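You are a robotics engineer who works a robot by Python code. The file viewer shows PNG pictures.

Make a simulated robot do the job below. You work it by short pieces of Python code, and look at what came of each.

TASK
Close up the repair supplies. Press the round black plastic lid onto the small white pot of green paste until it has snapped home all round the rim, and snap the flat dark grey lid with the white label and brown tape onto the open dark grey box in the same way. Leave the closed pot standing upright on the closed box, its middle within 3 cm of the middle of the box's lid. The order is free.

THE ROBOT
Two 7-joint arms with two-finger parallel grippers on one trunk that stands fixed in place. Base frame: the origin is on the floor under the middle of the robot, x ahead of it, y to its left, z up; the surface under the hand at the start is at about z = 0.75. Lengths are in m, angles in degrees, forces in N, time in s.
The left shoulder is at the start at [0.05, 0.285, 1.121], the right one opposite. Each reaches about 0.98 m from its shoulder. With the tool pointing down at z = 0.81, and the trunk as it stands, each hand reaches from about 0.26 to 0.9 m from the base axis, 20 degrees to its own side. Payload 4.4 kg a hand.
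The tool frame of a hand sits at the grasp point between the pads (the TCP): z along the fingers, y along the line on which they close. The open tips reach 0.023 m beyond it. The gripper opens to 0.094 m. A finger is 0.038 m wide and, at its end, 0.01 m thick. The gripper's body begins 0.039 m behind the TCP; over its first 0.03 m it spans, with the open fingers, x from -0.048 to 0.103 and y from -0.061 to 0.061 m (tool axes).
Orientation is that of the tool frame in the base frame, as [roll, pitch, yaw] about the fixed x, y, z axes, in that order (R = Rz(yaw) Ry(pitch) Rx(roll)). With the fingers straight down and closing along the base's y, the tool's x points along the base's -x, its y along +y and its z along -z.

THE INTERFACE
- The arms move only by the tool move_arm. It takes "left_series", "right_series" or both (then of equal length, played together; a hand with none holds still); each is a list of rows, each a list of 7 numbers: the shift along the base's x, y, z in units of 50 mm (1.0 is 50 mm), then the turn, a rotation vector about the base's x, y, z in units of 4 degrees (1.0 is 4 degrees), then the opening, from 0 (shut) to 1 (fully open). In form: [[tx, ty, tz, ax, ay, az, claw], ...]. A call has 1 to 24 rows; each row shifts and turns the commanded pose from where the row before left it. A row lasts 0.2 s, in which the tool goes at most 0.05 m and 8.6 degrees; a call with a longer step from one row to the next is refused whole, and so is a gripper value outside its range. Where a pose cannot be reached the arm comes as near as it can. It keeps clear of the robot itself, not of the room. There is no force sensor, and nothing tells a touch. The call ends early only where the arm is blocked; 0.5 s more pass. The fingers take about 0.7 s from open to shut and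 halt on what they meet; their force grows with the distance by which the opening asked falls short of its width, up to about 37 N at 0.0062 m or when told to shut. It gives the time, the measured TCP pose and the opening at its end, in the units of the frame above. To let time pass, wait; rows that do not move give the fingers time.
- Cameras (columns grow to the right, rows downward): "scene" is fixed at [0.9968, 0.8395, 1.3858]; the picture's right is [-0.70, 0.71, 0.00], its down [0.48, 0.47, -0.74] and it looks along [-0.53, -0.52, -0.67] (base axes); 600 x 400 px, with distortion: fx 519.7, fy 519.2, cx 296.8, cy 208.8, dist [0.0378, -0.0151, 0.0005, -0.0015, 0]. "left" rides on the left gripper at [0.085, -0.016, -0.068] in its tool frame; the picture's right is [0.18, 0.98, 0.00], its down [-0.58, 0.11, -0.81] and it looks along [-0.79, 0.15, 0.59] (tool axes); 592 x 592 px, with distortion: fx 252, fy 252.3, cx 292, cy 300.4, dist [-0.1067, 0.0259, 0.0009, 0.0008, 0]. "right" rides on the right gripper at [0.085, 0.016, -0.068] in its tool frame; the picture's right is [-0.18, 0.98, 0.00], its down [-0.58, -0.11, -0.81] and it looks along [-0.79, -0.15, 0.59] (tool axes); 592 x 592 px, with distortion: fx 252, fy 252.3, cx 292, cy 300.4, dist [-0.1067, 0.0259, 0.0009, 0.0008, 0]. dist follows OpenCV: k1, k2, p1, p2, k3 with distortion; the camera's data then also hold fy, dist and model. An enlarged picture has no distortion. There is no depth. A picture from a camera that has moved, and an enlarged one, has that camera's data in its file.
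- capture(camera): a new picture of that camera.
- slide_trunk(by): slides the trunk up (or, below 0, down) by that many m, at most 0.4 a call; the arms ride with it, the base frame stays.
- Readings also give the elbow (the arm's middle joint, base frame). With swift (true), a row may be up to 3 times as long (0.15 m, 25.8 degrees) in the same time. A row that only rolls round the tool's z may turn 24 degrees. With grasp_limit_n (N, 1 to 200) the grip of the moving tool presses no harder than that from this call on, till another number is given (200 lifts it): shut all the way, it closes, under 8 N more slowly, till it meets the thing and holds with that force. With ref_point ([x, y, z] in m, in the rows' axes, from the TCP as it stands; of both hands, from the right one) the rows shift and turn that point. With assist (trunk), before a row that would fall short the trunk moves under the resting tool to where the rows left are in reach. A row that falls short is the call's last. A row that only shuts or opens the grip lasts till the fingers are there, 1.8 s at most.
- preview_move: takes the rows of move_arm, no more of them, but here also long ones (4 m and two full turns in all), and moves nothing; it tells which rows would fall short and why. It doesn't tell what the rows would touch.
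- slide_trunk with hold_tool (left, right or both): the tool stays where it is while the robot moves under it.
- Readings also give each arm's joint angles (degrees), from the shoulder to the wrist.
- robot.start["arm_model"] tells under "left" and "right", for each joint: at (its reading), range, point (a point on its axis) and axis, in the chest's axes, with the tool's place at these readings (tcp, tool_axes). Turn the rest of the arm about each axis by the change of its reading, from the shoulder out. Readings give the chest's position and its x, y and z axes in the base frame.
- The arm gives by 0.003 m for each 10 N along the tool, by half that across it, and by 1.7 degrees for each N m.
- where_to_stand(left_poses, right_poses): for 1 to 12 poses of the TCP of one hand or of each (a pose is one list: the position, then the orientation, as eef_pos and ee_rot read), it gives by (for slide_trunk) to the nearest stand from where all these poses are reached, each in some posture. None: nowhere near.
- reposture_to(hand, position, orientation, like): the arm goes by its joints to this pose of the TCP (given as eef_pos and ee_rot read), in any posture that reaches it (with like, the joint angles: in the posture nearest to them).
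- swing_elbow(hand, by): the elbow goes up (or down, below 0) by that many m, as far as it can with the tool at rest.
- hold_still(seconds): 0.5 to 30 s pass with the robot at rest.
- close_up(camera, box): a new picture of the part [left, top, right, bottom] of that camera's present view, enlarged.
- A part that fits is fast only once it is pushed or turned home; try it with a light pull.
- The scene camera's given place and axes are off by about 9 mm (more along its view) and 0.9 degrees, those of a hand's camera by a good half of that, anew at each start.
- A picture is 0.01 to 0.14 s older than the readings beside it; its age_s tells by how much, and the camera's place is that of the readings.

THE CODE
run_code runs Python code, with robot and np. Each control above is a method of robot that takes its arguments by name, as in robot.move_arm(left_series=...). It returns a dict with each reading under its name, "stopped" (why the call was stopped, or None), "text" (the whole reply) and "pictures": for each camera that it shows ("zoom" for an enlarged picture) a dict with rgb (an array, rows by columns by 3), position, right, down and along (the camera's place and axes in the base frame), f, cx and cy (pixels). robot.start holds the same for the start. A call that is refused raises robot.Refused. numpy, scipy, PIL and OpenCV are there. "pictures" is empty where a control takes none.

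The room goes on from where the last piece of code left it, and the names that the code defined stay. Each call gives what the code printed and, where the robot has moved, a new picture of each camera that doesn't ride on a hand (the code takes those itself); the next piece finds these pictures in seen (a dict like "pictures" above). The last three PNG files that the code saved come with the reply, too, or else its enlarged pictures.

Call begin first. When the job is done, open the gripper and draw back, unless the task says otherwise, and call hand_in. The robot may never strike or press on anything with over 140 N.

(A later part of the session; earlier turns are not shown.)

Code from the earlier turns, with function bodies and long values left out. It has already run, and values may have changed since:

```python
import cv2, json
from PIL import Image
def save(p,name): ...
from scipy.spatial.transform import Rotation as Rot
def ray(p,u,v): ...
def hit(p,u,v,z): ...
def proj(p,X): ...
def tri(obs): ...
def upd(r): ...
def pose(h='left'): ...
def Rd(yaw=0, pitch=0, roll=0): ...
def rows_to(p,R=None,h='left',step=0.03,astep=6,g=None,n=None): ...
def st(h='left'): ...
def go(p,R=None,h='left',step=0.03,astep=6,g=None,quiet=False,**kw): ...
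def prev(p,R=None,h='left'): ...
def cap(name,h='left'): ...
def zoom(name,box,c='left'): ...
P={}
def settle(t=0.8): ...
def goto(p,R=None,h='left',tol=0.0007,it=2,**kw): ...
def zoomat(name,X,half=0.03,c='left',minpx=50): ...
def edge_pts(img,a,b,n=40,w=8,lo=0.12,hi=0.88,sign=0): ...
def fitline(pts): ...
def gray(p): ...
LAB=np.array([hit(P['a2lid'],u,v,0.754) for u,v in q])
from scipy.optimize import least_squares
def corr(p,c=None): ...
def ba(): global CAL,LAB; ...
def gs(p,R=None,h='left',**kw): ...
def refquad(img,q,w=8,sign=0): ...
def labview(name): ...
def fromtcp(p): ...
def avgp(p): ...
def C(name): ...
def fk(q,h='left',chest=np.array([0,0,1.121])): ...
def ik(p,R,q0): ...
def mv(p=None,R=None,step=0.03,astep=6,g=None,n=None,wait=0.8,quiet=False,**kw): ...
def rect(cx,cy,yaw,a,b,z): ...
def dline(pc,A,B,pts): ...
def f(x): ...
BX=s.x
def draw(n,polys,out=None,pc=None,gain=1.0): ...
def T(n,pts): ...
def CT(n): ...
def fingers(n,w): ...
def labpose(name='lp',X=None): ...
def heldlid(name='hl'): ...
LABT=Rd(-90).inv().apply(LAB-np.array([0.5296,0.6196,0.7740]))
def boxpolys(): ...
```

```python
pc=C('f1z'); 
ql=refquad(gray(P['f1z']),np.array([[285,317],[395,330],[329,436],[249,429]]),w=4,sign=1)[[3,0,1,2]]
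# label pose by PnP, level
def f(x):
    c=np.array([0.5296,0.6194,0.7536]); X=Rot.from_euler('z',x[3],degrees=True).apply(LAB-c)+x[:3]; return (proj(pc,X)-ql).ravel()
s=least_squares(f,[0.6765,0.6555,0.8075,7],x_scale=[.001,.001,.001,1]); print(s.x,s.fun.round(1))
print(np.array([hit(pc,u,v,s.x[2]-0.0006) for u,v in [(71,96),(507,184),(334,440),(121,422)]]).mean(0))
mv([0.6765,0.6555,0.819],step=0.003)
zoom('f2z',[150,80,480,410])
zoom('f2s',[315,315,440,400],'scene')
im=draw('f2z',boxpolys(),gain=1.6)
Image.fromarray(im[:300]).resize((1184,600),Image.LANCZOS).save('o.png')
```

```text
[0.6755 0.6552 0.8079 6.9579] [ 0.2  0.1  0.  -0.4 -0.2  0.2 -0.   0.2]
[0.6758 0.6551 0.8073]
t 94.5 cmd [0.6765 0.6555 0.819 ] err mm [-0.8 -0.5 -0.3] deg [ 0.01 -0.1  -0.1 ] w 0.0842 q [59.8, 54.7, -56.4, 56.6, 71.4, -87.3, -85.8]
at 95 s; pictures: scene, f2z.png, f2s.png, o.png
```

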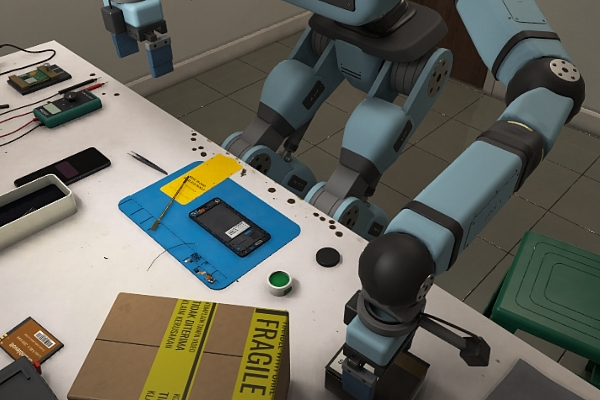

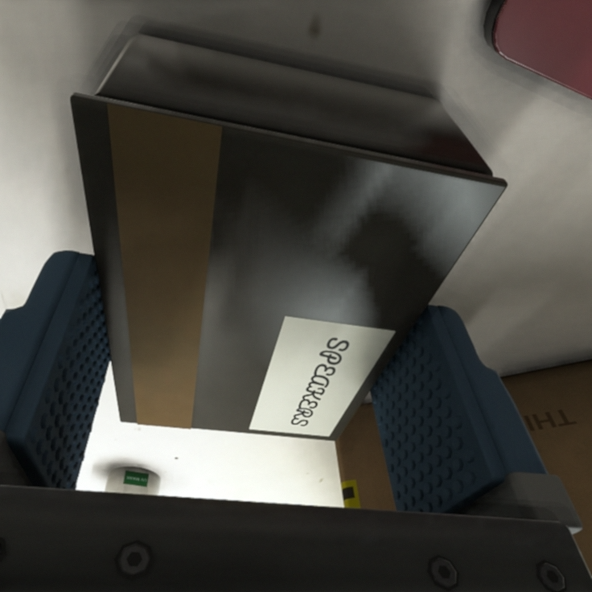

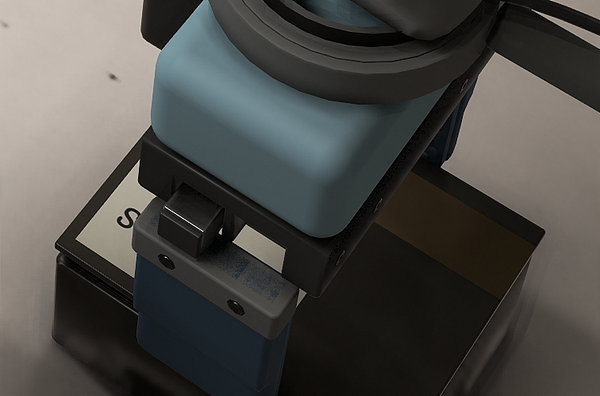

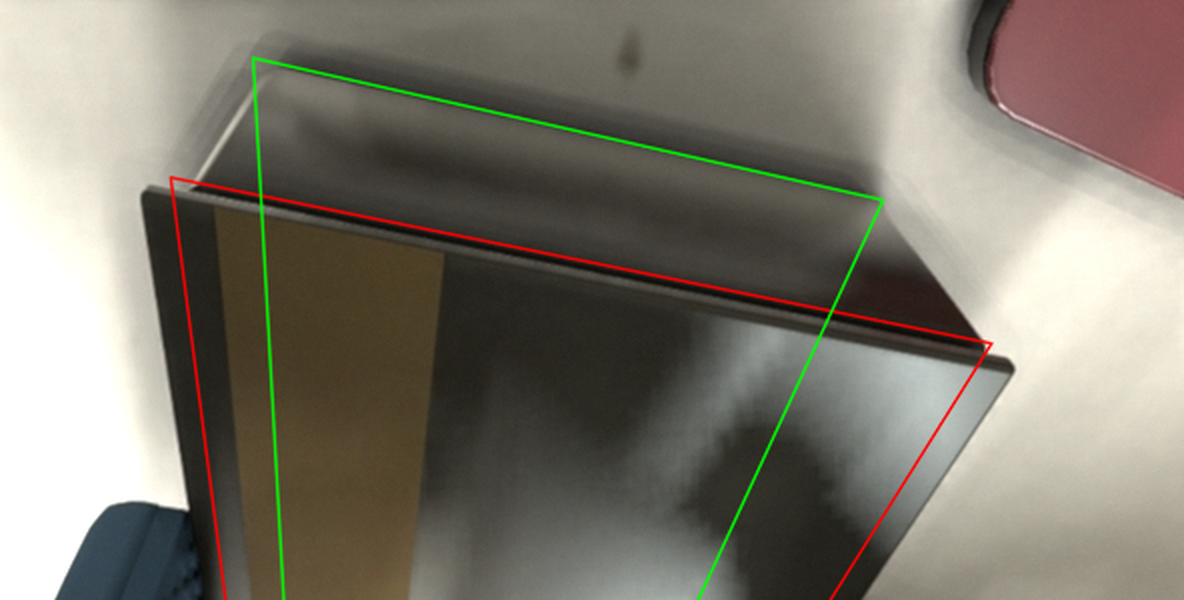

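```python
def track(a,b,uv,s=30,m=40):
    A=gray(a).astype(np.float32);B=gray(b).astype(np.float32);u,v=uv
    t=A[max(v-s,0):v+s,max(u-s,0):u+s]; u0=max(u-s-m,0); v0=max(v-s-m,0)
    res=cv2.matchTemplate(B[v0:v+s+m,u0:u+s+m],t,cv2.TM_CCOEFF_NORMED); _,mx,_,(i,j)=cv2.minMaxLoc(res)
    def sub(r,k): return 0 if k==0 or k==len(r)-1 else 0.5*(r[k-1]-r[k+1])/(r[k-1]-2*r[k]+r[k+1])
    return np.array([u0+i+sub(res[j],i)-max(u-s,0),v0+j+sub(res[:,i],j)-max(v-s,0)]),mx
def shift(n0,n1,feats):
    pc=C(n0); X=np.array([hit(pc,u,v,z) for u,v,z in feats]); d=[track(P[n0],P[n1],(u,v)) for u,v,z in feats]
    uv=np.array([f[:2] for f in feats])+np.array([x[0] for x in d])
    s=least_squares(lambda x:(proj(pc,X-x)-uv).ravel(),np.zeros(3),x_scale=0.001)
    print('   moved mm',(s.x*1000).round(2),'res',np.abs(s.fun).max().round(1),'match',[round(x[1],2) for x in d]); return s.x
FE=[(500,52,0.757),(315,27,0.7505),(137,478,0.765),(351,492,0.80)]
for z in [0.8175,0.816,0.8145,0.813]:
    mv([0.6772,0.6558,z],step=0.002)
    zoom('f3z',[150,80,480,410]); shift('f2z','f3z',FE); heldlid('hl3')
zoom('f3s',[315,315,440,400],'scene')
```

```text
t 95.8 cmd [0.6772 0.6558 0.8175] err mm [-0.2  0.  -0.9] deg [ 0.01 -0.1  -0.1 ] w 0.0842 q [59.9, 54.4, -56.4, 56.1, 71.3, -87.2, -86.0]
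   moved mm [ 1.21  0.18 -0.38] res 0.9 match [0.99, 0.98, 0.99, 1.0]
label shift mm [0.  0.5 0.2] rot [0.12 0.33 0.01] res 0.2 px [[241.0, 447.4], [283.1, 316.9], [411.1, 334.0], [333.6, 455.7]]
t 97.2 cmd [0.6772 0.6558 0.816 ] err mm [-0.6 -0.9 -0.3] deg [ 0.01 -0.1  -0.1 ] w 0.0842 q [59.8, 54.3, -56.4, 56.0, 71.2, -87.1, -86.1]
   moved mm [ 0.86  0.33 -0.84] res 2.0 match [0.99, 0.98, 0.95, 0.99]
label shift mm [0.  0.5 0.2] rot [0.12 0.3  0.05] res 0.6 px [[241.0, 447.4], [283.1, 316.9], [411.1, 334.0], [333.8, 455.7]]
t 98.4 cmd [0.6772 0.6558 0.8145] err mm [-0.4  0.7  0.2] deg [-0.   0.  -0.1] w 0.0842 q [59.8, 54.2, -56.4, 55.8, 71.3, -87.1, -86.2]
   moved mm [ 0.54  0.35 -1.09] res 2.6 match [0.99, 0.98, 0.94, 0.99]
label shift mm [0.  0.5 0.3] rot [0.14 0.38 0.02] res 0.3 px [[241.0, 447.4], [283.0, 317.0], [411.2, 333.9], [333.6, 455.7]]
t 99.6 cmd [0.6772 0.6558 0.813 ] err mm [0.1 1.  1.7] deg [-0.01  0.1  -0.2 ] w 0.0842 q [59.8, 54.1, -56.4, 55.5, 71.2, -87.1, -86.4]
   moved mm [ 0.93  0.59 -0.95] res 2.5 match [0.99, 0.98, 0.93, 0.99]
label shift mm [0.  0.5 0.3] rot [0.13 0.32 0.  ] res 0.5 px [[241.1, 447.3], [283.0, 317.0], [411.2, 333.9], [333.5, 455.9]]
at 100 s; pictures: scene, f3z.png, hl3.png, f3s.png
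```

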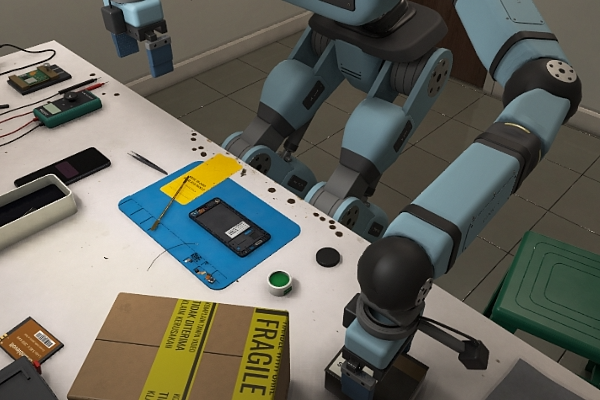

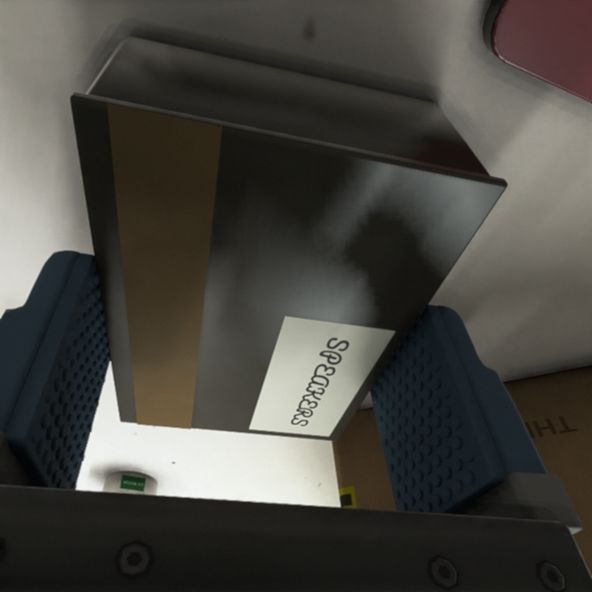

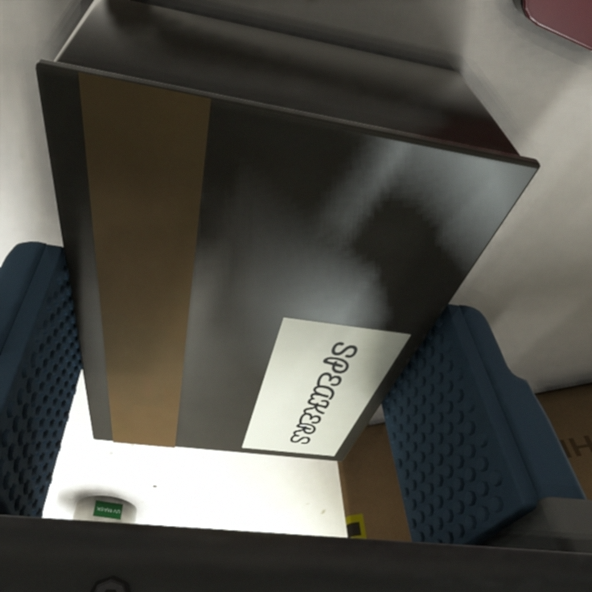

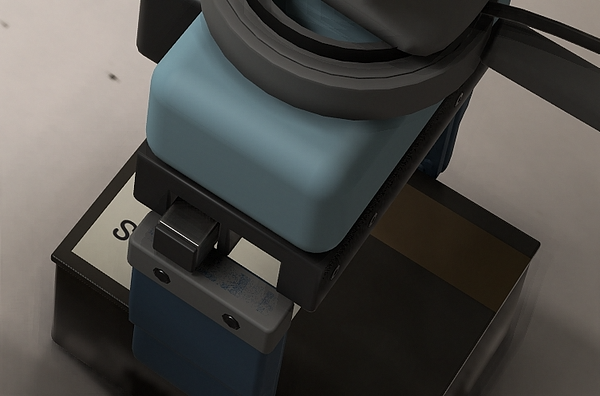

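```python
FE=[(510,50,0.757),(310,27,0.7505),(133,482,0.765),(545,425,0.80)]
def shift(n0,n1,feats,ss=None):
    pc=C(n0); X=np.array([hit(pc,u,v,z) for u,v,z in feats]); ss=ss or [25]*len(feats); d=[track(P[n0],P[n1],(u,v),s=s_) for (u,v,z),s_ in zip(feats,ss)]
    uv=np.array([f[:2] for f in feats])+np.array([x[0] for x in d])
    s=least_squares(lambda x:(proj(pc,X-x)-uv).ravel(),np.zeros(3),x_scale=0.001)
    print('   moved mm',(s.x*1000).round(2),'res',np.abs(s.fun).max().round(1),'px',[x[0].round(1).tolist() for x in d]); return s.x
for z in [0.811,0.809,0.807]:
    mv([0.6772,0.6558,z],step=0.002)
    zoom('f4z',[150,80,480,410]); shift('f3z','f4z',FE,[25,20,12,14]); heldlid('hl3')
zoom('f4s',[315,315,440,400],'scene')
```

```text
t 100.7 cmd [0.6772 0.6558 0.811 ] err mm [0.  0.9 3.6] deg [-0.01  0.1  -0.2 ] w 0.0842 q [59.8, 54.0, -56.4, 55.5, 71.2, -87.0, -86.4]
   moved mm [-0.05 -0.07 -0.02] res 0.3 px [[0.699999988079071, -0.0], [0.20000000298023224, -0.4000000059604645], [-0.10000000149011612, -0.0], [0.20000000298023224, -0.20000000298023224]]
label shift mm [0.  0.5 0.2] rot [ 0.08  0.25 -0.01] res 0.5 px [[241.1, 447.3], [283.0, 316.9], [411.2, 334.0], [333.5, 456.0]]
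t 101.9 cmd [0.6772 0.6558 0.809 ] err mm [0.  0.7 5.6] deg [-0.01  0.1  -0.1 ] w 0.0842 q [59.8, 54.0, -56.3, 55.4, 71.2, -87.0, -86.4]
   moved mm [-0.07 -0.21  0.02] res 0.2 px [[1.0, -1.0], [0.699999988079071, -1.100000023841858], [-0.10000000149011612, -0.0], [0.5, -0.4000000059604645]]
label shift mm [0.  0.5 0.3] rot [0.1  0.24 0.04] res 0.6 px [[241.1, 447.3], [283.0, 317.0], [411.1, 333.9], [333.7, 456.0]]
t 103.1 cmd [0.6772 0.6558 0.807 ] err mm [0.1 0.8 7.6] deg [-0.01  0.1  -0.1 ] w 0.0842 q [59.8, 53.9, -56.3, 55.1, 71.2, -87.0, -86.6]
   moved mm [ 0.05 -0.18 -0.05] res 0.1 px [[0.6000000238418579, -0.8999999761581421], [0.10000000149011612, -1.100000023841858], [-0.20000000298023224, -0.10000000149011612], [0.20000000298023224, -0.20000000298023224]]
label shift mm [0.  0.5 0.3] rot [ 0.11  0.31 -0.01] res 0.7 px [[241.1, 447.3], [283.0, 317.0], [411.2, 333.9], [333.4, 456.0]]
at 103 s; pictures: scene, f4z.png, hl3.png, f4s.png
```

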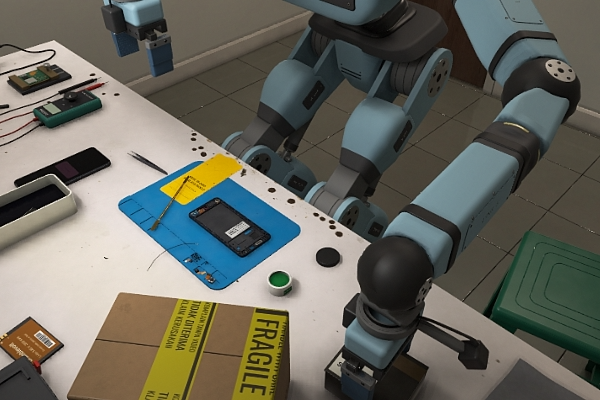

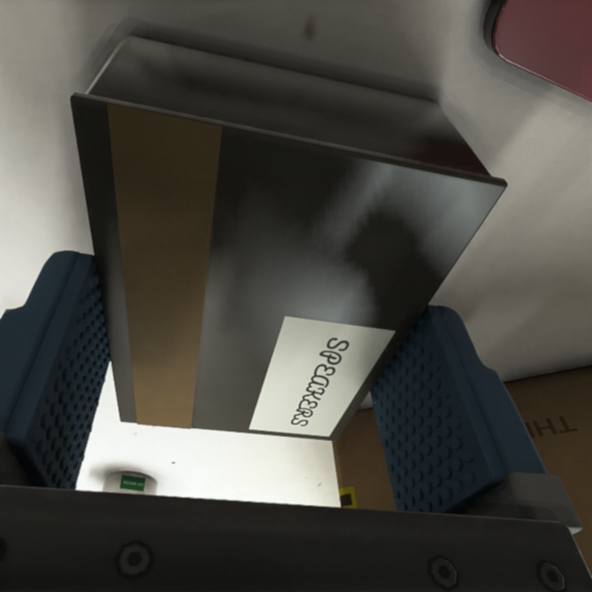

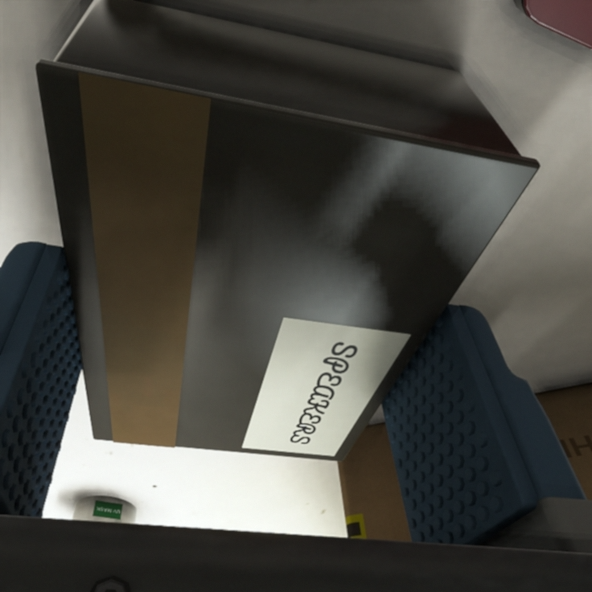

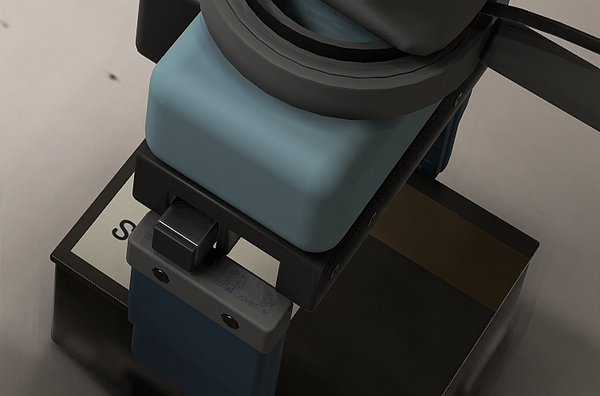

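```python
mv([0.6772,0.6558,0.8147],step=0.003)
zoom('f5z',[150,80,480,410]); zoom('f5s',[315,315,440,400],'scene')
mv([0.6772,0.6558,0.819],step=0.001)
zoom('f6z',[150,80,480,410]); shift('f5z','f6z',FE,[25,20,12,14]); heldlid('hl3')
zoom('f6s',[315,315,440,400],'scene')
Image.fromarray(np.hstack([P['f5z']['rgb'],P['f6z']['rgb']])).save('o.png')
Image.fromarray(np.clip(np.hstack([P['f5s']['rgb'],P['f6s']['rgb']])*1.8,0,255).astype(np.uint8)).save('o2.png')
```

```text
t 104.7 cmd [0.6772 0.6558 0.8147] err mm [0.  0.7 0.1] deg [-0.01  0.1  -0.1 ] w 0.0842 q [59.7, 54.1, -56.2, 55.7, 71.1, -87.1, -86.3]
t 106.6 cmd [0.6772 0.6558 0.819 ] err mm [ 1.3  0.7 -0.8] deg [ 0.   0.  -0.1] w 0.0842 q [60.0, 54.2, -56.2, 55.8, 71.1, -87.4, -86.2]
   moved mm [0.87 0.54 2.62] res 1.0 px [[-9.800000190734863, -2.0], [-5.0, -1.2000000476837158], [-0.699999988079071, -3.799999952316284], [-5.400000095367432, -5.5]]
label shift mm [0.  0.5 0.3] rot [0.12 0.26 0.07] res 0.6 px [[241.0, 447.3], [283.0, 317.1], [411.1, 333.9], [333.9, 456.0]]
at 107 s; pictures: scene, f6s.png, o.png, o2.png
```

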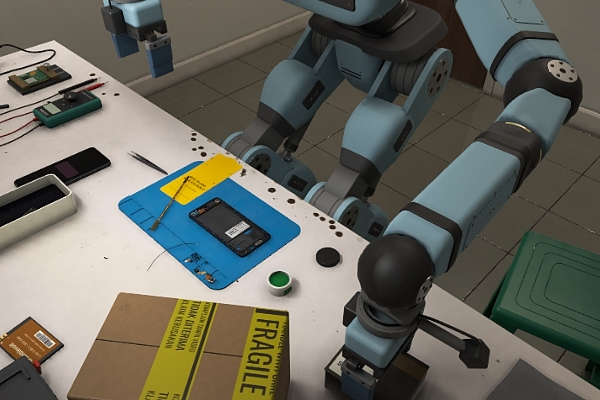

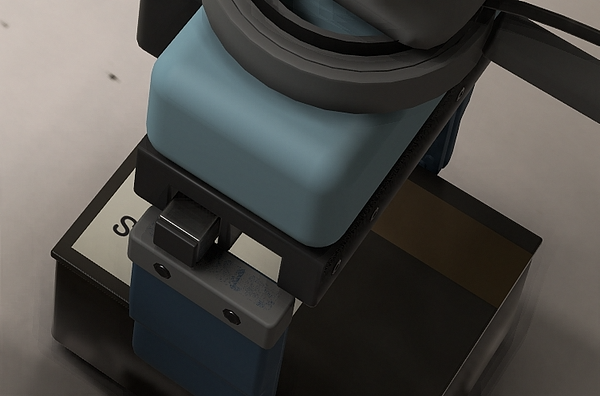

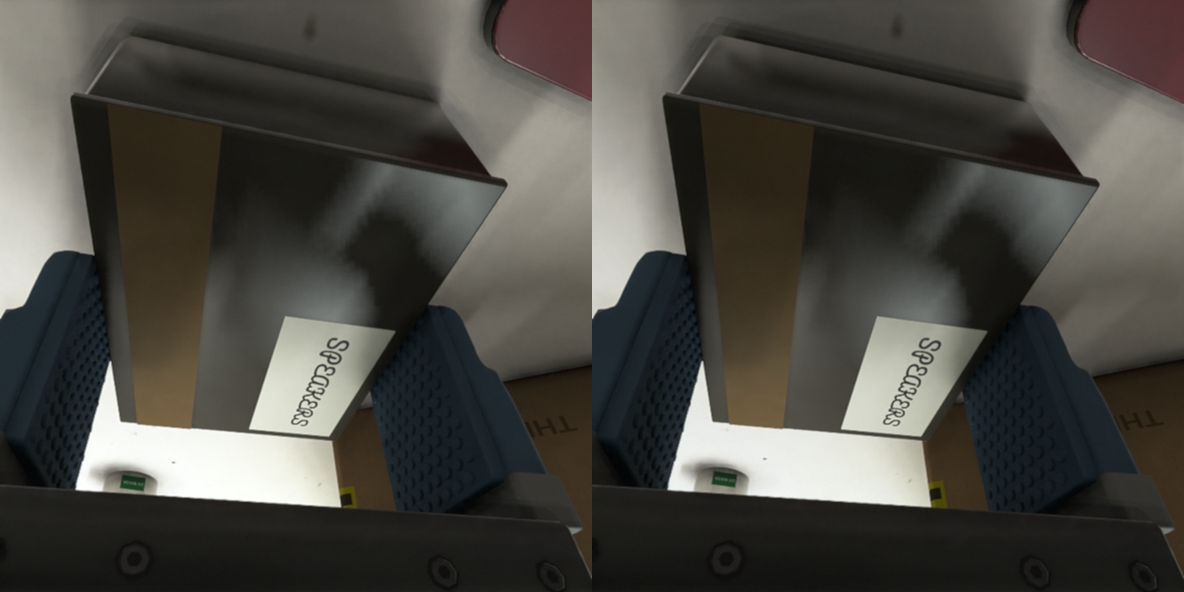

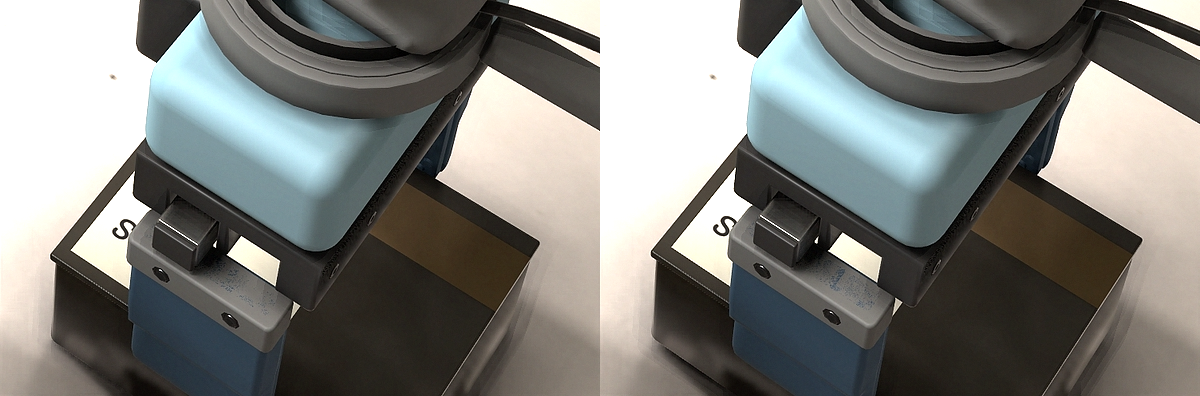

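```python
for uv in [(132,42),(432,100)]: print('hand',uv,track(P['f5z'],P['f6z'],uv,s=12,m=15))
for uv in [(56,338),(56,256),(535,243)]: print('scene',uv,track(P['f5s'],P['f6s'],uv,s=10,m=15))
a=np.hstack([P[n]['rgb'][220:380,20:160] for n in['f5s','f6s']]); Image.fromarray(np.clip(a*1.6,0,255).astype(np.uint8)).resize((1120,640),Image.LANCZOS).save('o.png')
mv([0.6772,0.6558,0.8143],step=0.001)
```

```text
hand (132, 42) (array([ 0.2497, -0.8405], dtype=float32), 0.9324581623077393)
hand (432, 100) (array([-2.986 , -2.2588], dtype=float32), 0.9587453603744507)
scene (56, 338) (array([ 0.7488, -1.9573], dtype=float32), 0.9696331024169922)
scene (56, 256) (array([ 0.5653, -3.0431], dtype=float32), 0.9599355459213257)
scene (535, 243) (array([ 2.6384, -2.9521], dtype=float32), 0.984210193157196)
t 108.6 cmd [0.6772 0.6558 0.8143] err mm [ 1.1 -0.4  0.5] deg [-0.01  0.1  -0.1 ] w 0.0842 q [59.7, 54.1, -56.1, 55.6, 71.1, -87.1, -86.3]
at 109 s; pictures: scene, o.png
```

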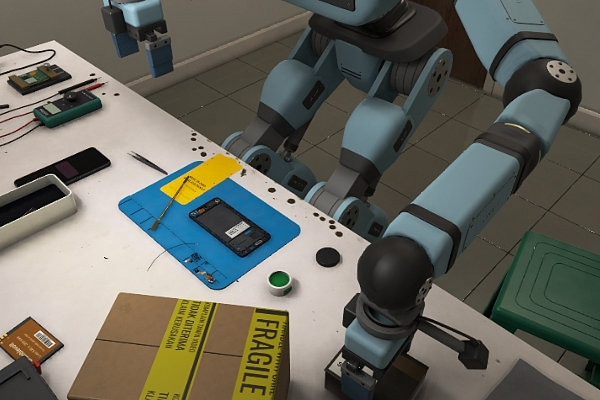

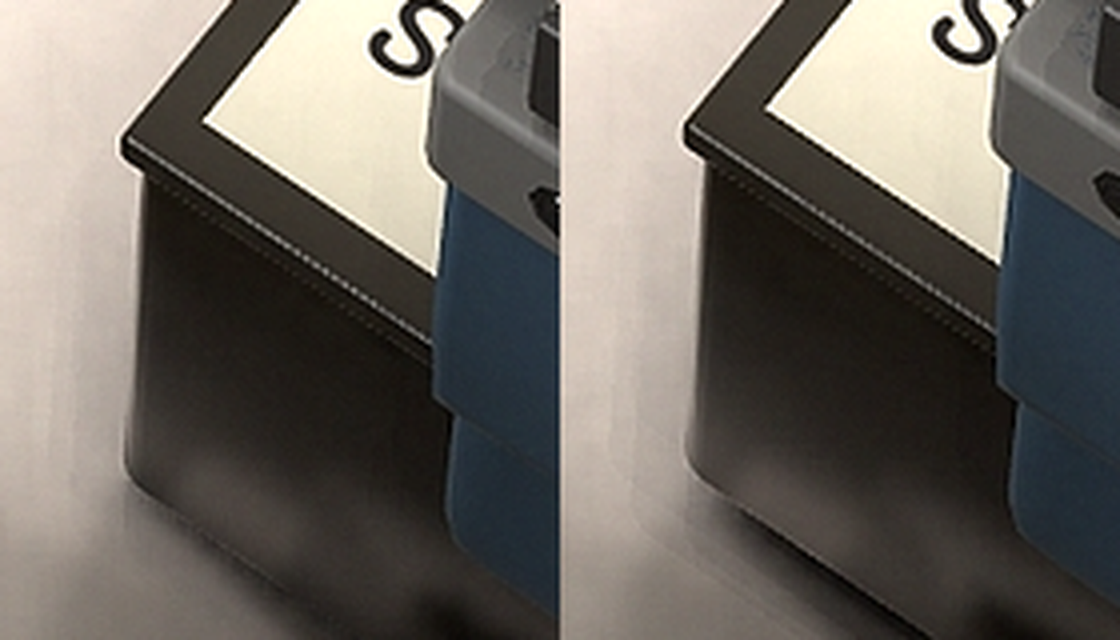

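```python
mv([0.6772,0.6558,0.8147],step=0.001,wait=0)
mv(g=1.0,n=1,wait=0.8)
mv([0.6772,0.6558,0.87],step=0.015)
def boxlid(name,show=True):
    global BL
    c=np.array([0.5296,0.6194,0.7536])
    def Xf(x): return Rot.from_euler('z',x[3],degrees=True).apply(LAB-c)+x[:3]
    p=zoomat(name,[BL[0],BL[1],0.79],0.08); pc=C(name)
    q=refquad(gray(p),proj(pc,Xf(BL)),w=6,sign=1)
    s=least_squares(lambda x:(proj(pc,Xf(x))-q).ravel(),BL,x_scale=[.001,.001,.001,1]); print('lid',s.x,np.abs(s.fun).max().round(1)); return s.x
BL=np.array([0.6772,0.6556,0.7945,7.0])
boxlid('g1'); zoom('g1s',[315,315,440,400],'scene')
```

```text
t 109.0 cmd [0.6772 0.6558 0.8147] err mm [ 1.1 -0.4  0.1] deg [-0.01  0.1  -0.1 ] w 0.0842 q [59.7, 54.1, -56.1, 55.7, 71.1, -87.2, -86.3]
t 110.4 cmd [0.6772 0.6558 0.8147] err mm [ 1.1 -0.4  0.1] deg [-0.01  0.1  -0.1 ] w 0.0939 q [59.7, 54.1, -56.1, 55.7, 71.1, -87.2, -86.2]
t 112.4 cmd [0.6772 0.6558 0.87  ] err mm [-0.1  0.7 -0.6] deg [-0.01  0.1  -0.1 ] w 0.0939 q [63.1, 55.6, -54.9, 58.4, 70.9, -92.4, -85.4]
lid [0.6763 0.6551 0.7945 7.0659] 0.3
at 112 s; pictures: scene, g1.png, g1s.png
```

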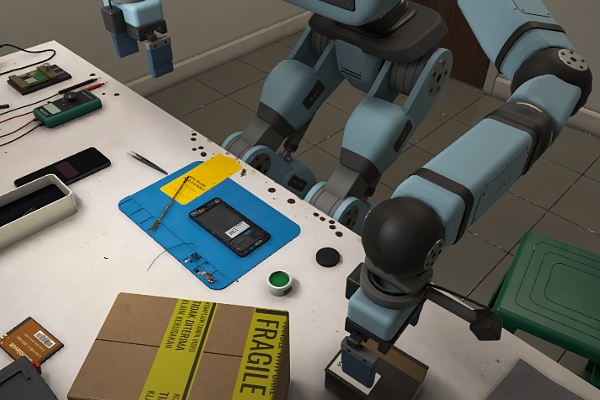

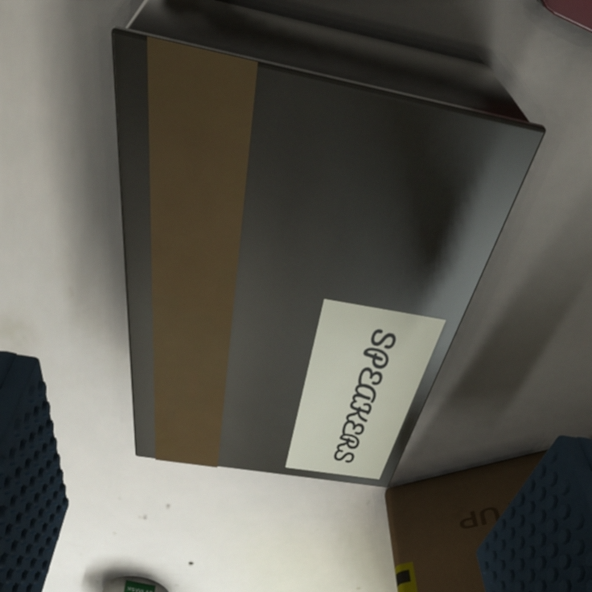

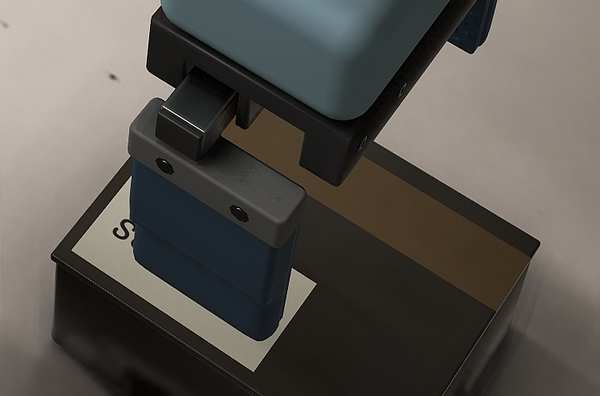

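```python
sc=dict(robot.start['pictures']['scene']); sc['dist']=[0.0378,-0.0151,0.0005,-0.0015,0]
print('parcel bottom corner',hit(C('a2'),283,246,0.7505),hit(C('b1f'),245,291,0.7505),hit(C('d5'),396,495,0.7505))
print('other bottom corner',hit(C('a2'),320,300,0.7505),hit(C('d1f'),260,320,0.7505))
o,d=ray(sc,288,312); b=hit(C('d5'),396,495,0.7505); t=((b-o)[:2]@d[:2])/(d[:2]@d[:2]); print('top corner',o+t*d)
zoom('s',[200,260,350,400],'scene')
```

```text
parcel bottom corner [0.7496 0.57   0.7505] [0.7508 0.57   0.7505] [0.7477 0.5667 0.7505]
other bottom corner [0.852  0.6456 0.7505] [0.8472 0.6454 0.7505]
top corner [0.7407 0.5734 0.8918]
at 112 s; pictures: s.png
```

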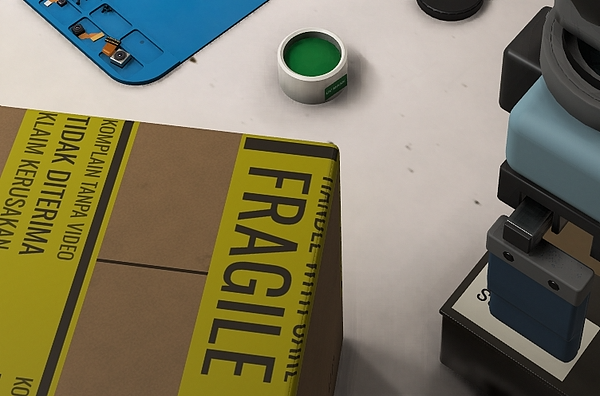

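```python
BL=np.array([0.6767,0.6554,0.7945,7.05])
def bl(a,b,z):
    c,s=np.cos(np.radians(BL[3])),np.sin(np.radians(BL[3])); return [BL[0]+c*a-s*b,BL[1]+s*a+c*b,z]
mv(bl(-0.022,0.028,0.85),Rd(-55),g=0.0)
for a,b in [(-0.022,0.028),(0.022,0.028)]:
    mv(bl(a,b,0.826),step=0.015,wait=0,quiet=True)
    mv(bl(a,b,0.8175),step=0.004,wait=0.5)
    mv(bl(a,b,0.8065),step=0.002,wait=0.8)
    mv(bl(a,b,0.826),step=0.005,wait=0,quiet=True)
mv(bl(0.022,-0.028,0.826),step=0.01)
cap('h1'); zoom('h1s',[260,250,440,400],'scene')
```

```text
t 114.6 cmd [0.6514 0.6805 0.85  ] err mm [-1.1  0.   0.6] deg [ 0.17 -0.25  0.1 ] w 0.0442 q [58.5, 58.9, -52.9, 60.6, 71.7, -90.2, -58.5]
t 117.0 cmd [0.6514 0.6805 0.8175] err mm [-0.8  1.   0.4] deg [ 0.11 -0.16  0.1 ] w 0.0001 q [56.3, 57.8, -52.9, 58.6, 71.4, -87.3, -59.3]
t 119.2 cmd [0.6514 0.6805 0.8065] err mm [-1.3  0.7 10.1] deg [ 0.15 -0.38  0.2 ] w 0.0001 q [56.0, 57.5, -52.7, 58.1, 71.2, -86.8, -59.5]
t 122.9 cmd [0.6951 0.6859 0.8175] err mm [ 1.3  0.  -0.4] deg [ 0.06 -0.08  0.1 ] w 0.0001 q [62.2, 49.9, -53.4, 44.7, 67.4, -87.4, -65.3]
t 125.0 cmd [0.6951 0.6859 0.8065] err mm [ 1.1  0.2 10. ] deg [ 0.21 -0.47  0.2 ] w 0.0001 q [62.0, 49.7, -53.2, 44.2, 67.3, -86.9, -65.5]
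t 128.7 cmd [0.702  0.6303 0.826 ] err mm [0.  1.3 1.3] deg [0.22 0.03 0.2 ] w 0.0001 q [61.6, 50.1, -54.7, 53.3, 68.3, -89.2, -57.1]
at 129 s; pictures: scene, h1.png, h1s.png
```

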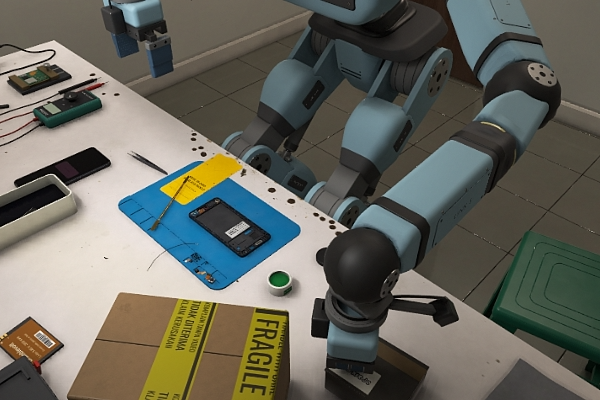

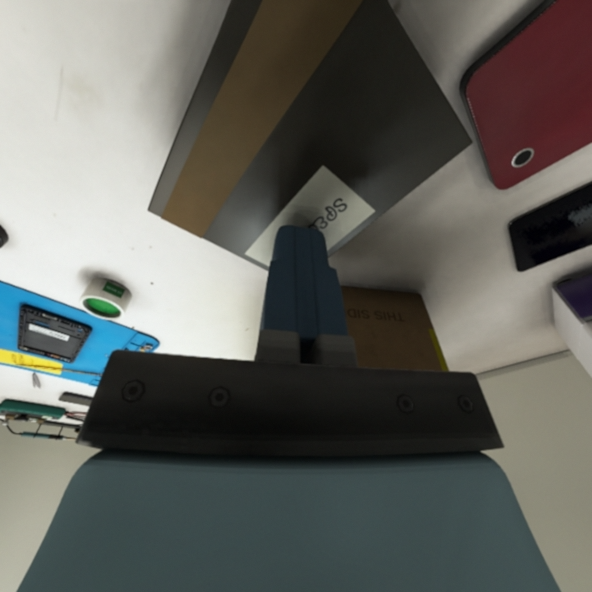

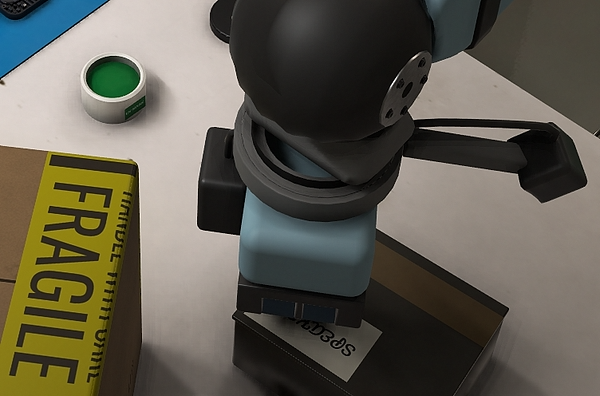

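```python
for a,b in [(0.022,-0.028),(-0.022,-0.028),(0,0)]:
    mv(bl(a,b,0.826),step=0.015,wait=0,quiet=True)
    mv(bl(a,b,0.8175),step=0.004,wait=0.5)
    mv(bl(a,b,0.8065 if a else 0.803),step=0.002,wait=0.8)
    mv(bl(a,b,0.826),step=0.005,wait=0,quiet=True)
mv(bl(0,0,0.86),step=0.015,wait=0,quiet=True)
mv([0.60,0.64,0.87],Rd(0),g=1.0,wait=1.5)
boxlid('g2'); zoom('g2s',[315,315,440,400],'scene')
```

```text
t 130.4 cmd [0.702  0.6303 0.8175] err mm [-0.7  0.3 -0.3] deg [0.22 0.03 0.2 ] w 0.0001 q [60.9, 49.9, -54.7, 53.1, 68.2, -88.4, -57.1]
t 132.6 cmd [0.702  0.6303 0.8065] err mm [-0.7  0.3 10. ] deg [ 0.17 -0.25  0.2 ] w 0.0001 q [60.7, 49.7, -54.6, 52.7, 68.0, -88.0, -57.3]
t 136.5 cmd [0.6583 0.6249 0.8175] err mm [-0.2 -0.3  1.6] deg [-0.06  0.08  0.  ] w 0.0001 q [55.1, 56.6, -52.6, 65.5, 70.3, -88.7, -51.9]
t 138.6 cmd [0.6583 0.6249 0.8065] err mm [-1.4 -0.9 10.2] deg [ 0.17 -0.25  0.2 ] w 0.0001 q [54.9, 56.3, -52.5, 65.0, 70.1, -88.3, -52.2]
t 142.2 cmd [0.6767 0.6554 0.8175] err mm [0.3 1.  1.1] deg [-0.06  0.08  0.1 ] w 0.0001 q [58.7, 53.9, -53.7, 56.1, 69.7, -88.1, -58.1]
t 144.7 cmd [0.6767 0.6554 0.803 ] err mm [ 0.2 -0.9 13. ] deg [ 0.15 -0.38  0.1 ] w 0.0001 q [58.3, 53.7, -53.5, 55.8, 69.4, -87.4, -58.3]
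t 151.0 cmd [0.6  0.64 0.87] err mm [ 0.  -0.2  1. ] deg [ 0.  -0.   0.1] w 0.0939 q [50.1, 65.9, -46.4, 78.2, 73.7, -92.9, 6.0]
lid [0.6755 0.6538 0.7948 7.2044] 0.4
at 151 s; pictures: scene, g2.png, g2s.png
```

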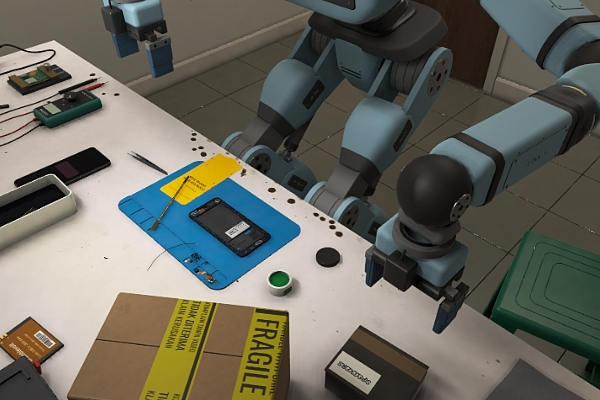

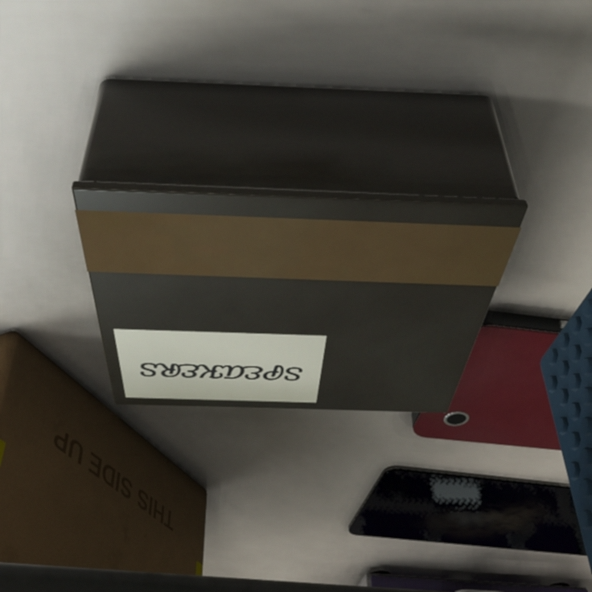

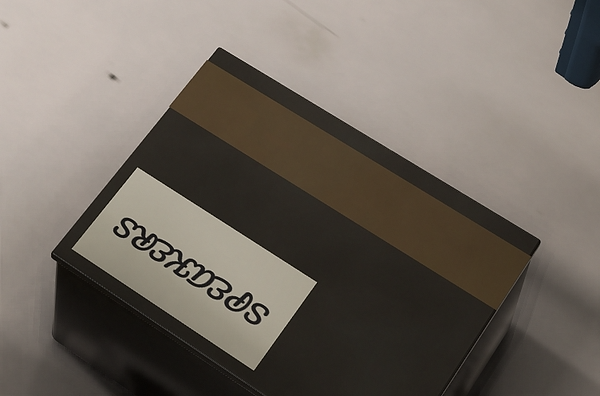

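```python
POT=np.array([0.646,0.447,0.765]); LID=np.array([0.547,0.459,0.755])
mv([0.60,0.52,0.87],wait=0,quiet=True)
mv([0.55,0.455,0.85],Rd(0)); zoomat('p1',POT,0.035); zoomat('l1',LID,0.035)
mv([0.645,0.45,0.83],Rd(0)); zoomat('p2',POT,0.035)
mv([0.63,0.45,0.84],Rd(-70)); zoomat('p3',POT,0.035); zoomat('l3',LID,0.035)
mv([0.55,0.46,0.82],Rd(-70)); zoomat('l4',LID,0.035)
mv([0.545,0.459,0.81],Rd(0)); zoomat('l5',LID,0.035)
def sheet(ims,cols,out):
    rows=[np.hstack(ims[i:i+cols]) for i in range(0,len(ims),cols)]; Image.fromarray(np.vstack(rows).astype(np.uint8)).save(out)
sheet([P[n]['rgb'] for n in['p1','p2','p3']],3,'o.png'); sheet([P[n]['rgb'] for n in['l1','l3','l4','l5']],2,'o2.png')
```

```text
t 154.0 cmd [0.55  0.455 0.85 ] err mm [-2.4  1.1  1.7] deg [ 0.  -0.   0.1] w 0.0939 q [44.2, 63.1, -47.0, 103.8, 71.7, -95.1, 32.5]
t 156.0 cmd [0.645 0.45  0.83 ] err mm [-3.  -1.1  1.1] deg [ 0.  -0.   0.1] w 0.0939 q [52.1, 51.3, -50.8, 85.9, 66.7, -95.9, 25.5]
t 159.6 cmd [0.63 0.45 0.84] err mm [-2.4 -0.5  0.3] deg [-0.03  0.09  0.2 ] w 0.0939 q [55.2, 54.9, -56.2, 89.1, 70.8, -93.7, -42.1]
t 161.4 cmd [0.55 0.46 0.82] err mm [-2.3  2.9  2.2] deg [-0.03  0.09  0.2 ] w 0.0939 q [47.1, 64.7, -55.0, 102.0, 72.6, -88.9, -37.8]
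t 164.9 cmd [0.545 0.459 0.81 ] err mm [-1.5  1.2  0.3] deg [-0.1  0.   0. ] w 0.0939 q [42.9, 64.0, -51.0, 102.7, 70.7, -89.3, 32.0]
at 165 s; pictures: scene, l5.png, o.png, o2.png
```

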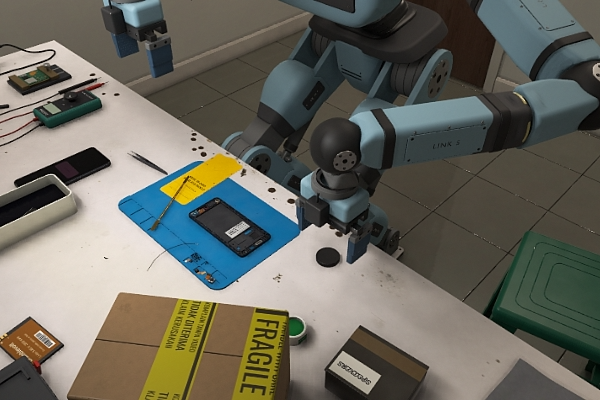

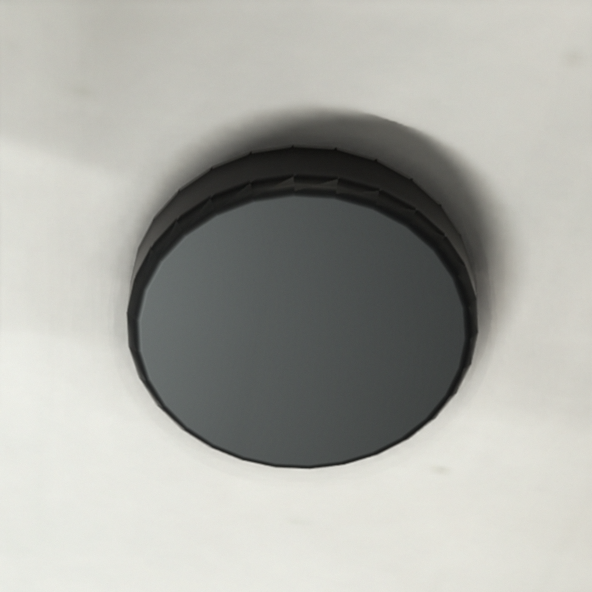

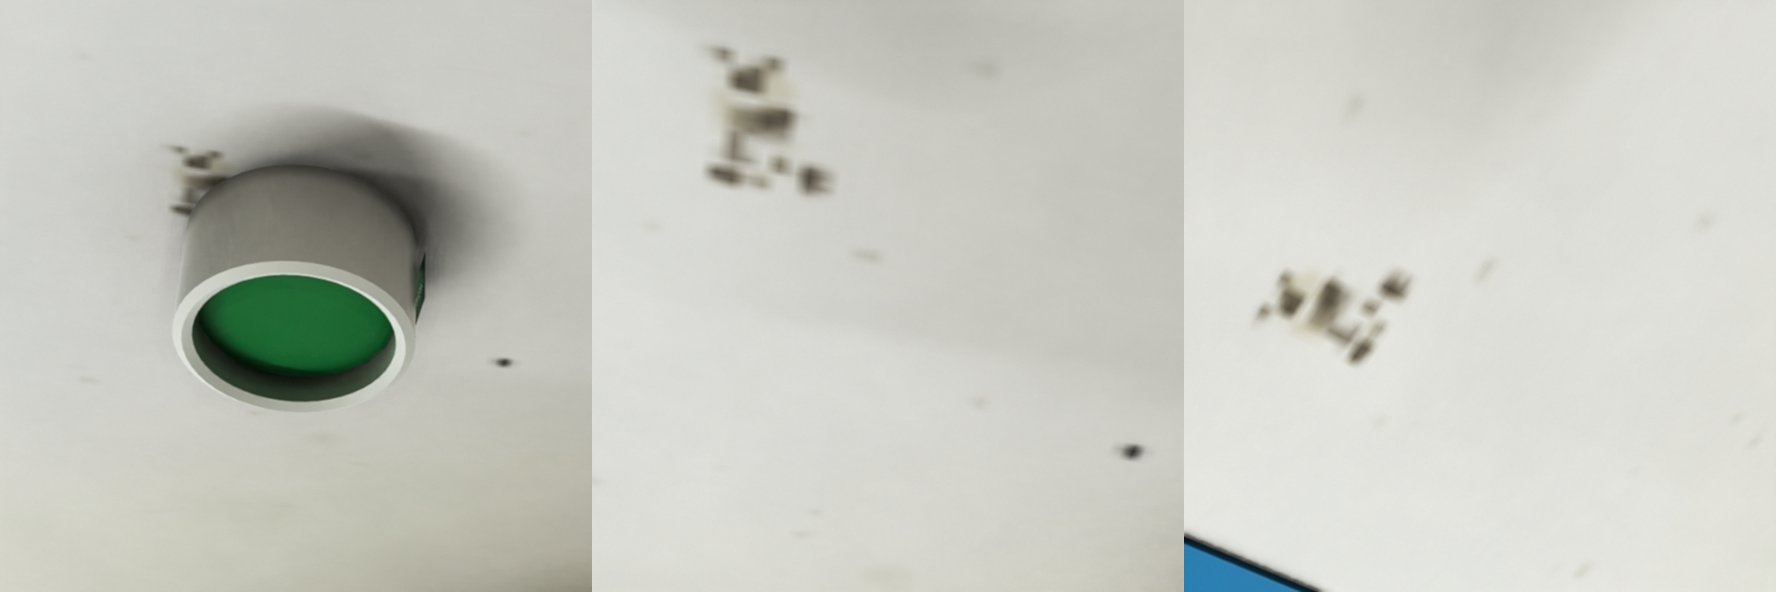

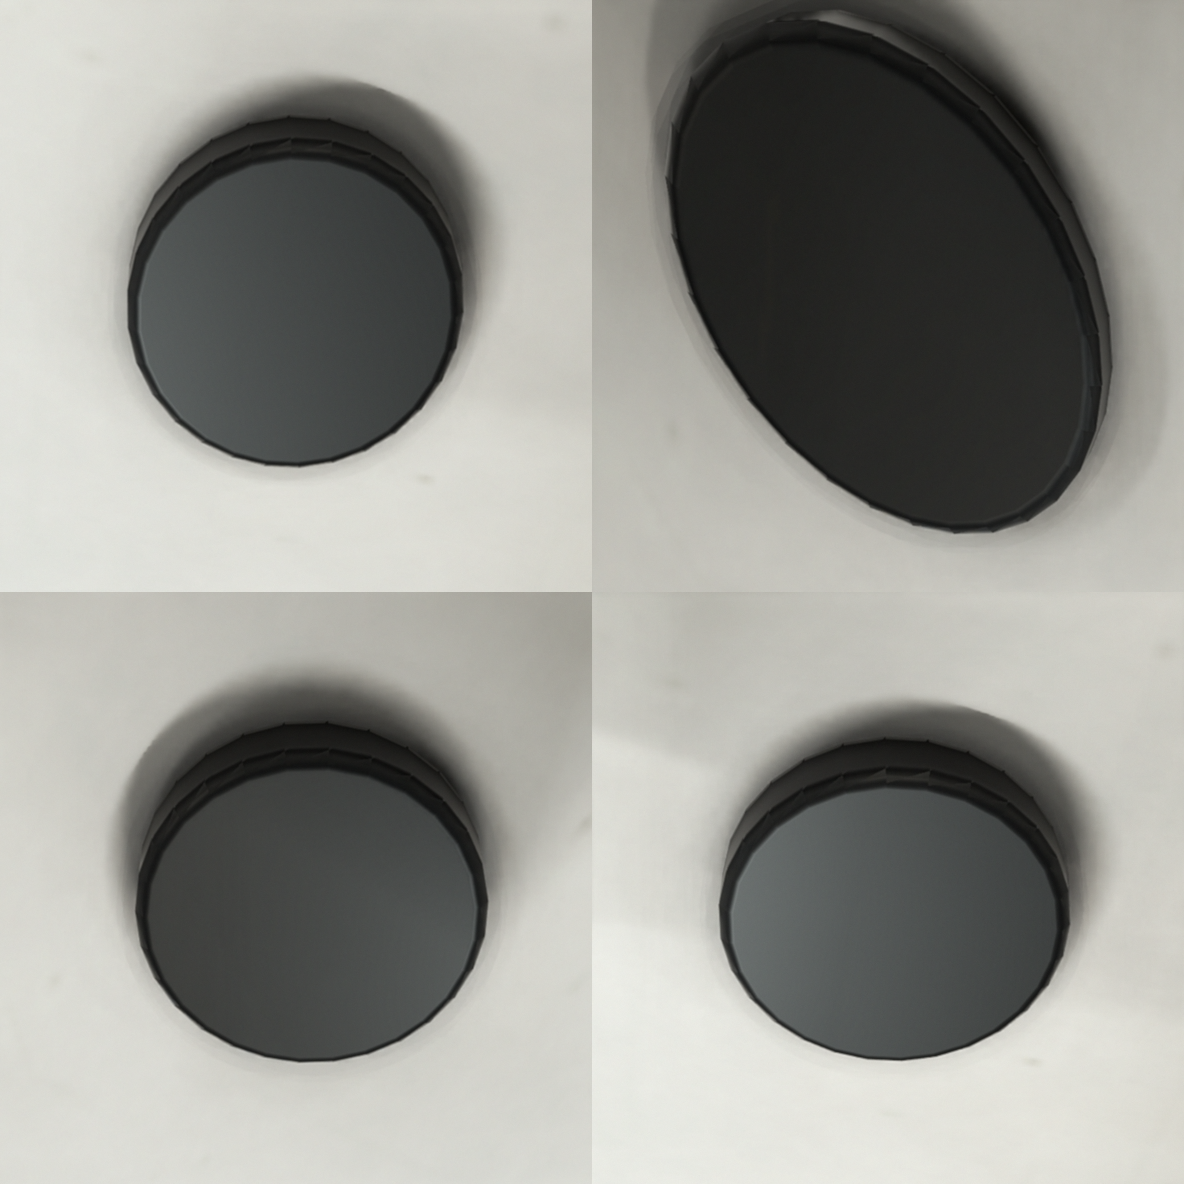

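```python
zoom('s1',[255,285,345,365],'scene')
s=robot.capture(camera='scene')['pictures']['scene']
d=np.abs(np.asarray(s['rgb']).astype(int)-np.asarray(sc['rgb']).astype(int)).sum(2); Image.fromarray(np.clip(d*2,0,255).astype(np.uint8)).save('o.png')
cap('k1')
print(hit(sc,297,326,0.775))
```

```text
[0.6882 0.5365 0.775 ]
at 165 s; pictures: s1.png, o.png, k1.png
```

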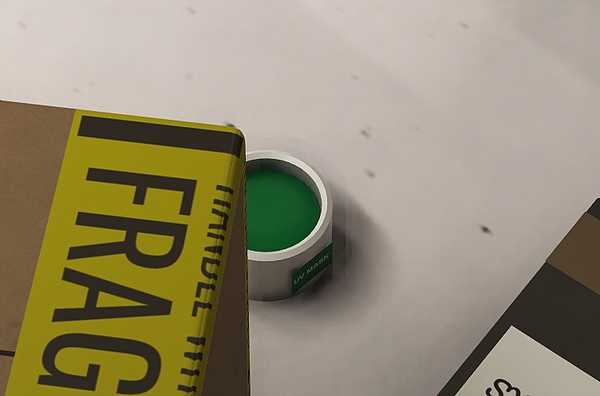

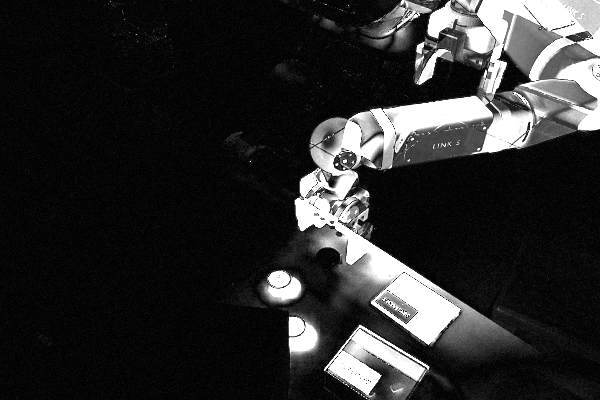

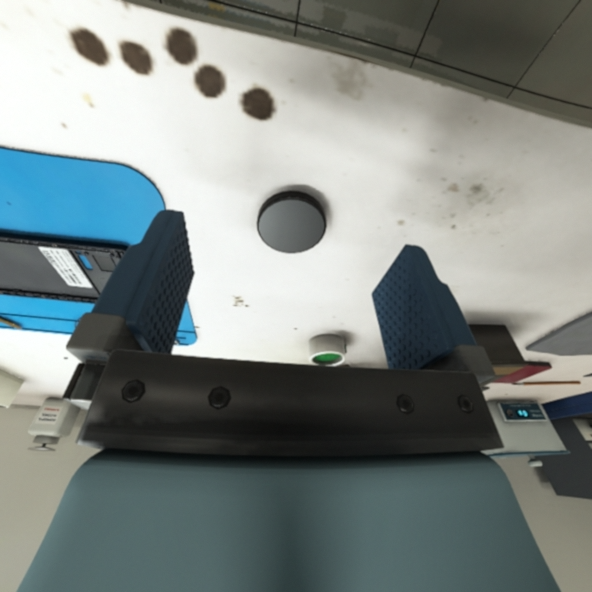

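```python
POT=hit(C('k1'),327,357,0.773); print(POT); POT[2]=0.765
mv([0.56,0.46,0.85],wait=0,quiet=True)
mv([0.62,0.48,0.85],Rd(37)); zoomat('p4',POT,0.035); cap('p4f')
mv([0.665,0.51,0.84],Rd(37)); zoomat('p5',POT,0.035); zoom('s2',[200,220,400,400],'scene')
sheet([P[n]['rgb'] for n in['p4','p5']],2,'o.png'); save(P['p4f'],'p4f.png')
```

```text
[0.6815 0.5189 0.773 ]
t 168.2 cmd [0.62 0.48 0.85] err mm [-2.   1.6  0.1] deg [-0.06  0.08  0.1 ] w 0.0939 q [50.0, 56.3, -47.8, 89.6, 69.0, -96.7, 61.2]
t 169.8 cmd [0.665 0.51  0.84 ] err mm [-3.8  2.1  1.3] deg [-0.06  0.08  0.1 ] w 0.0939 q [53.5, 52.1, -48.4, 77.7, 66.6, -95.8, 53.5]
at 170 s; pictures: scene, s2.png, o.png, p4f.png
```

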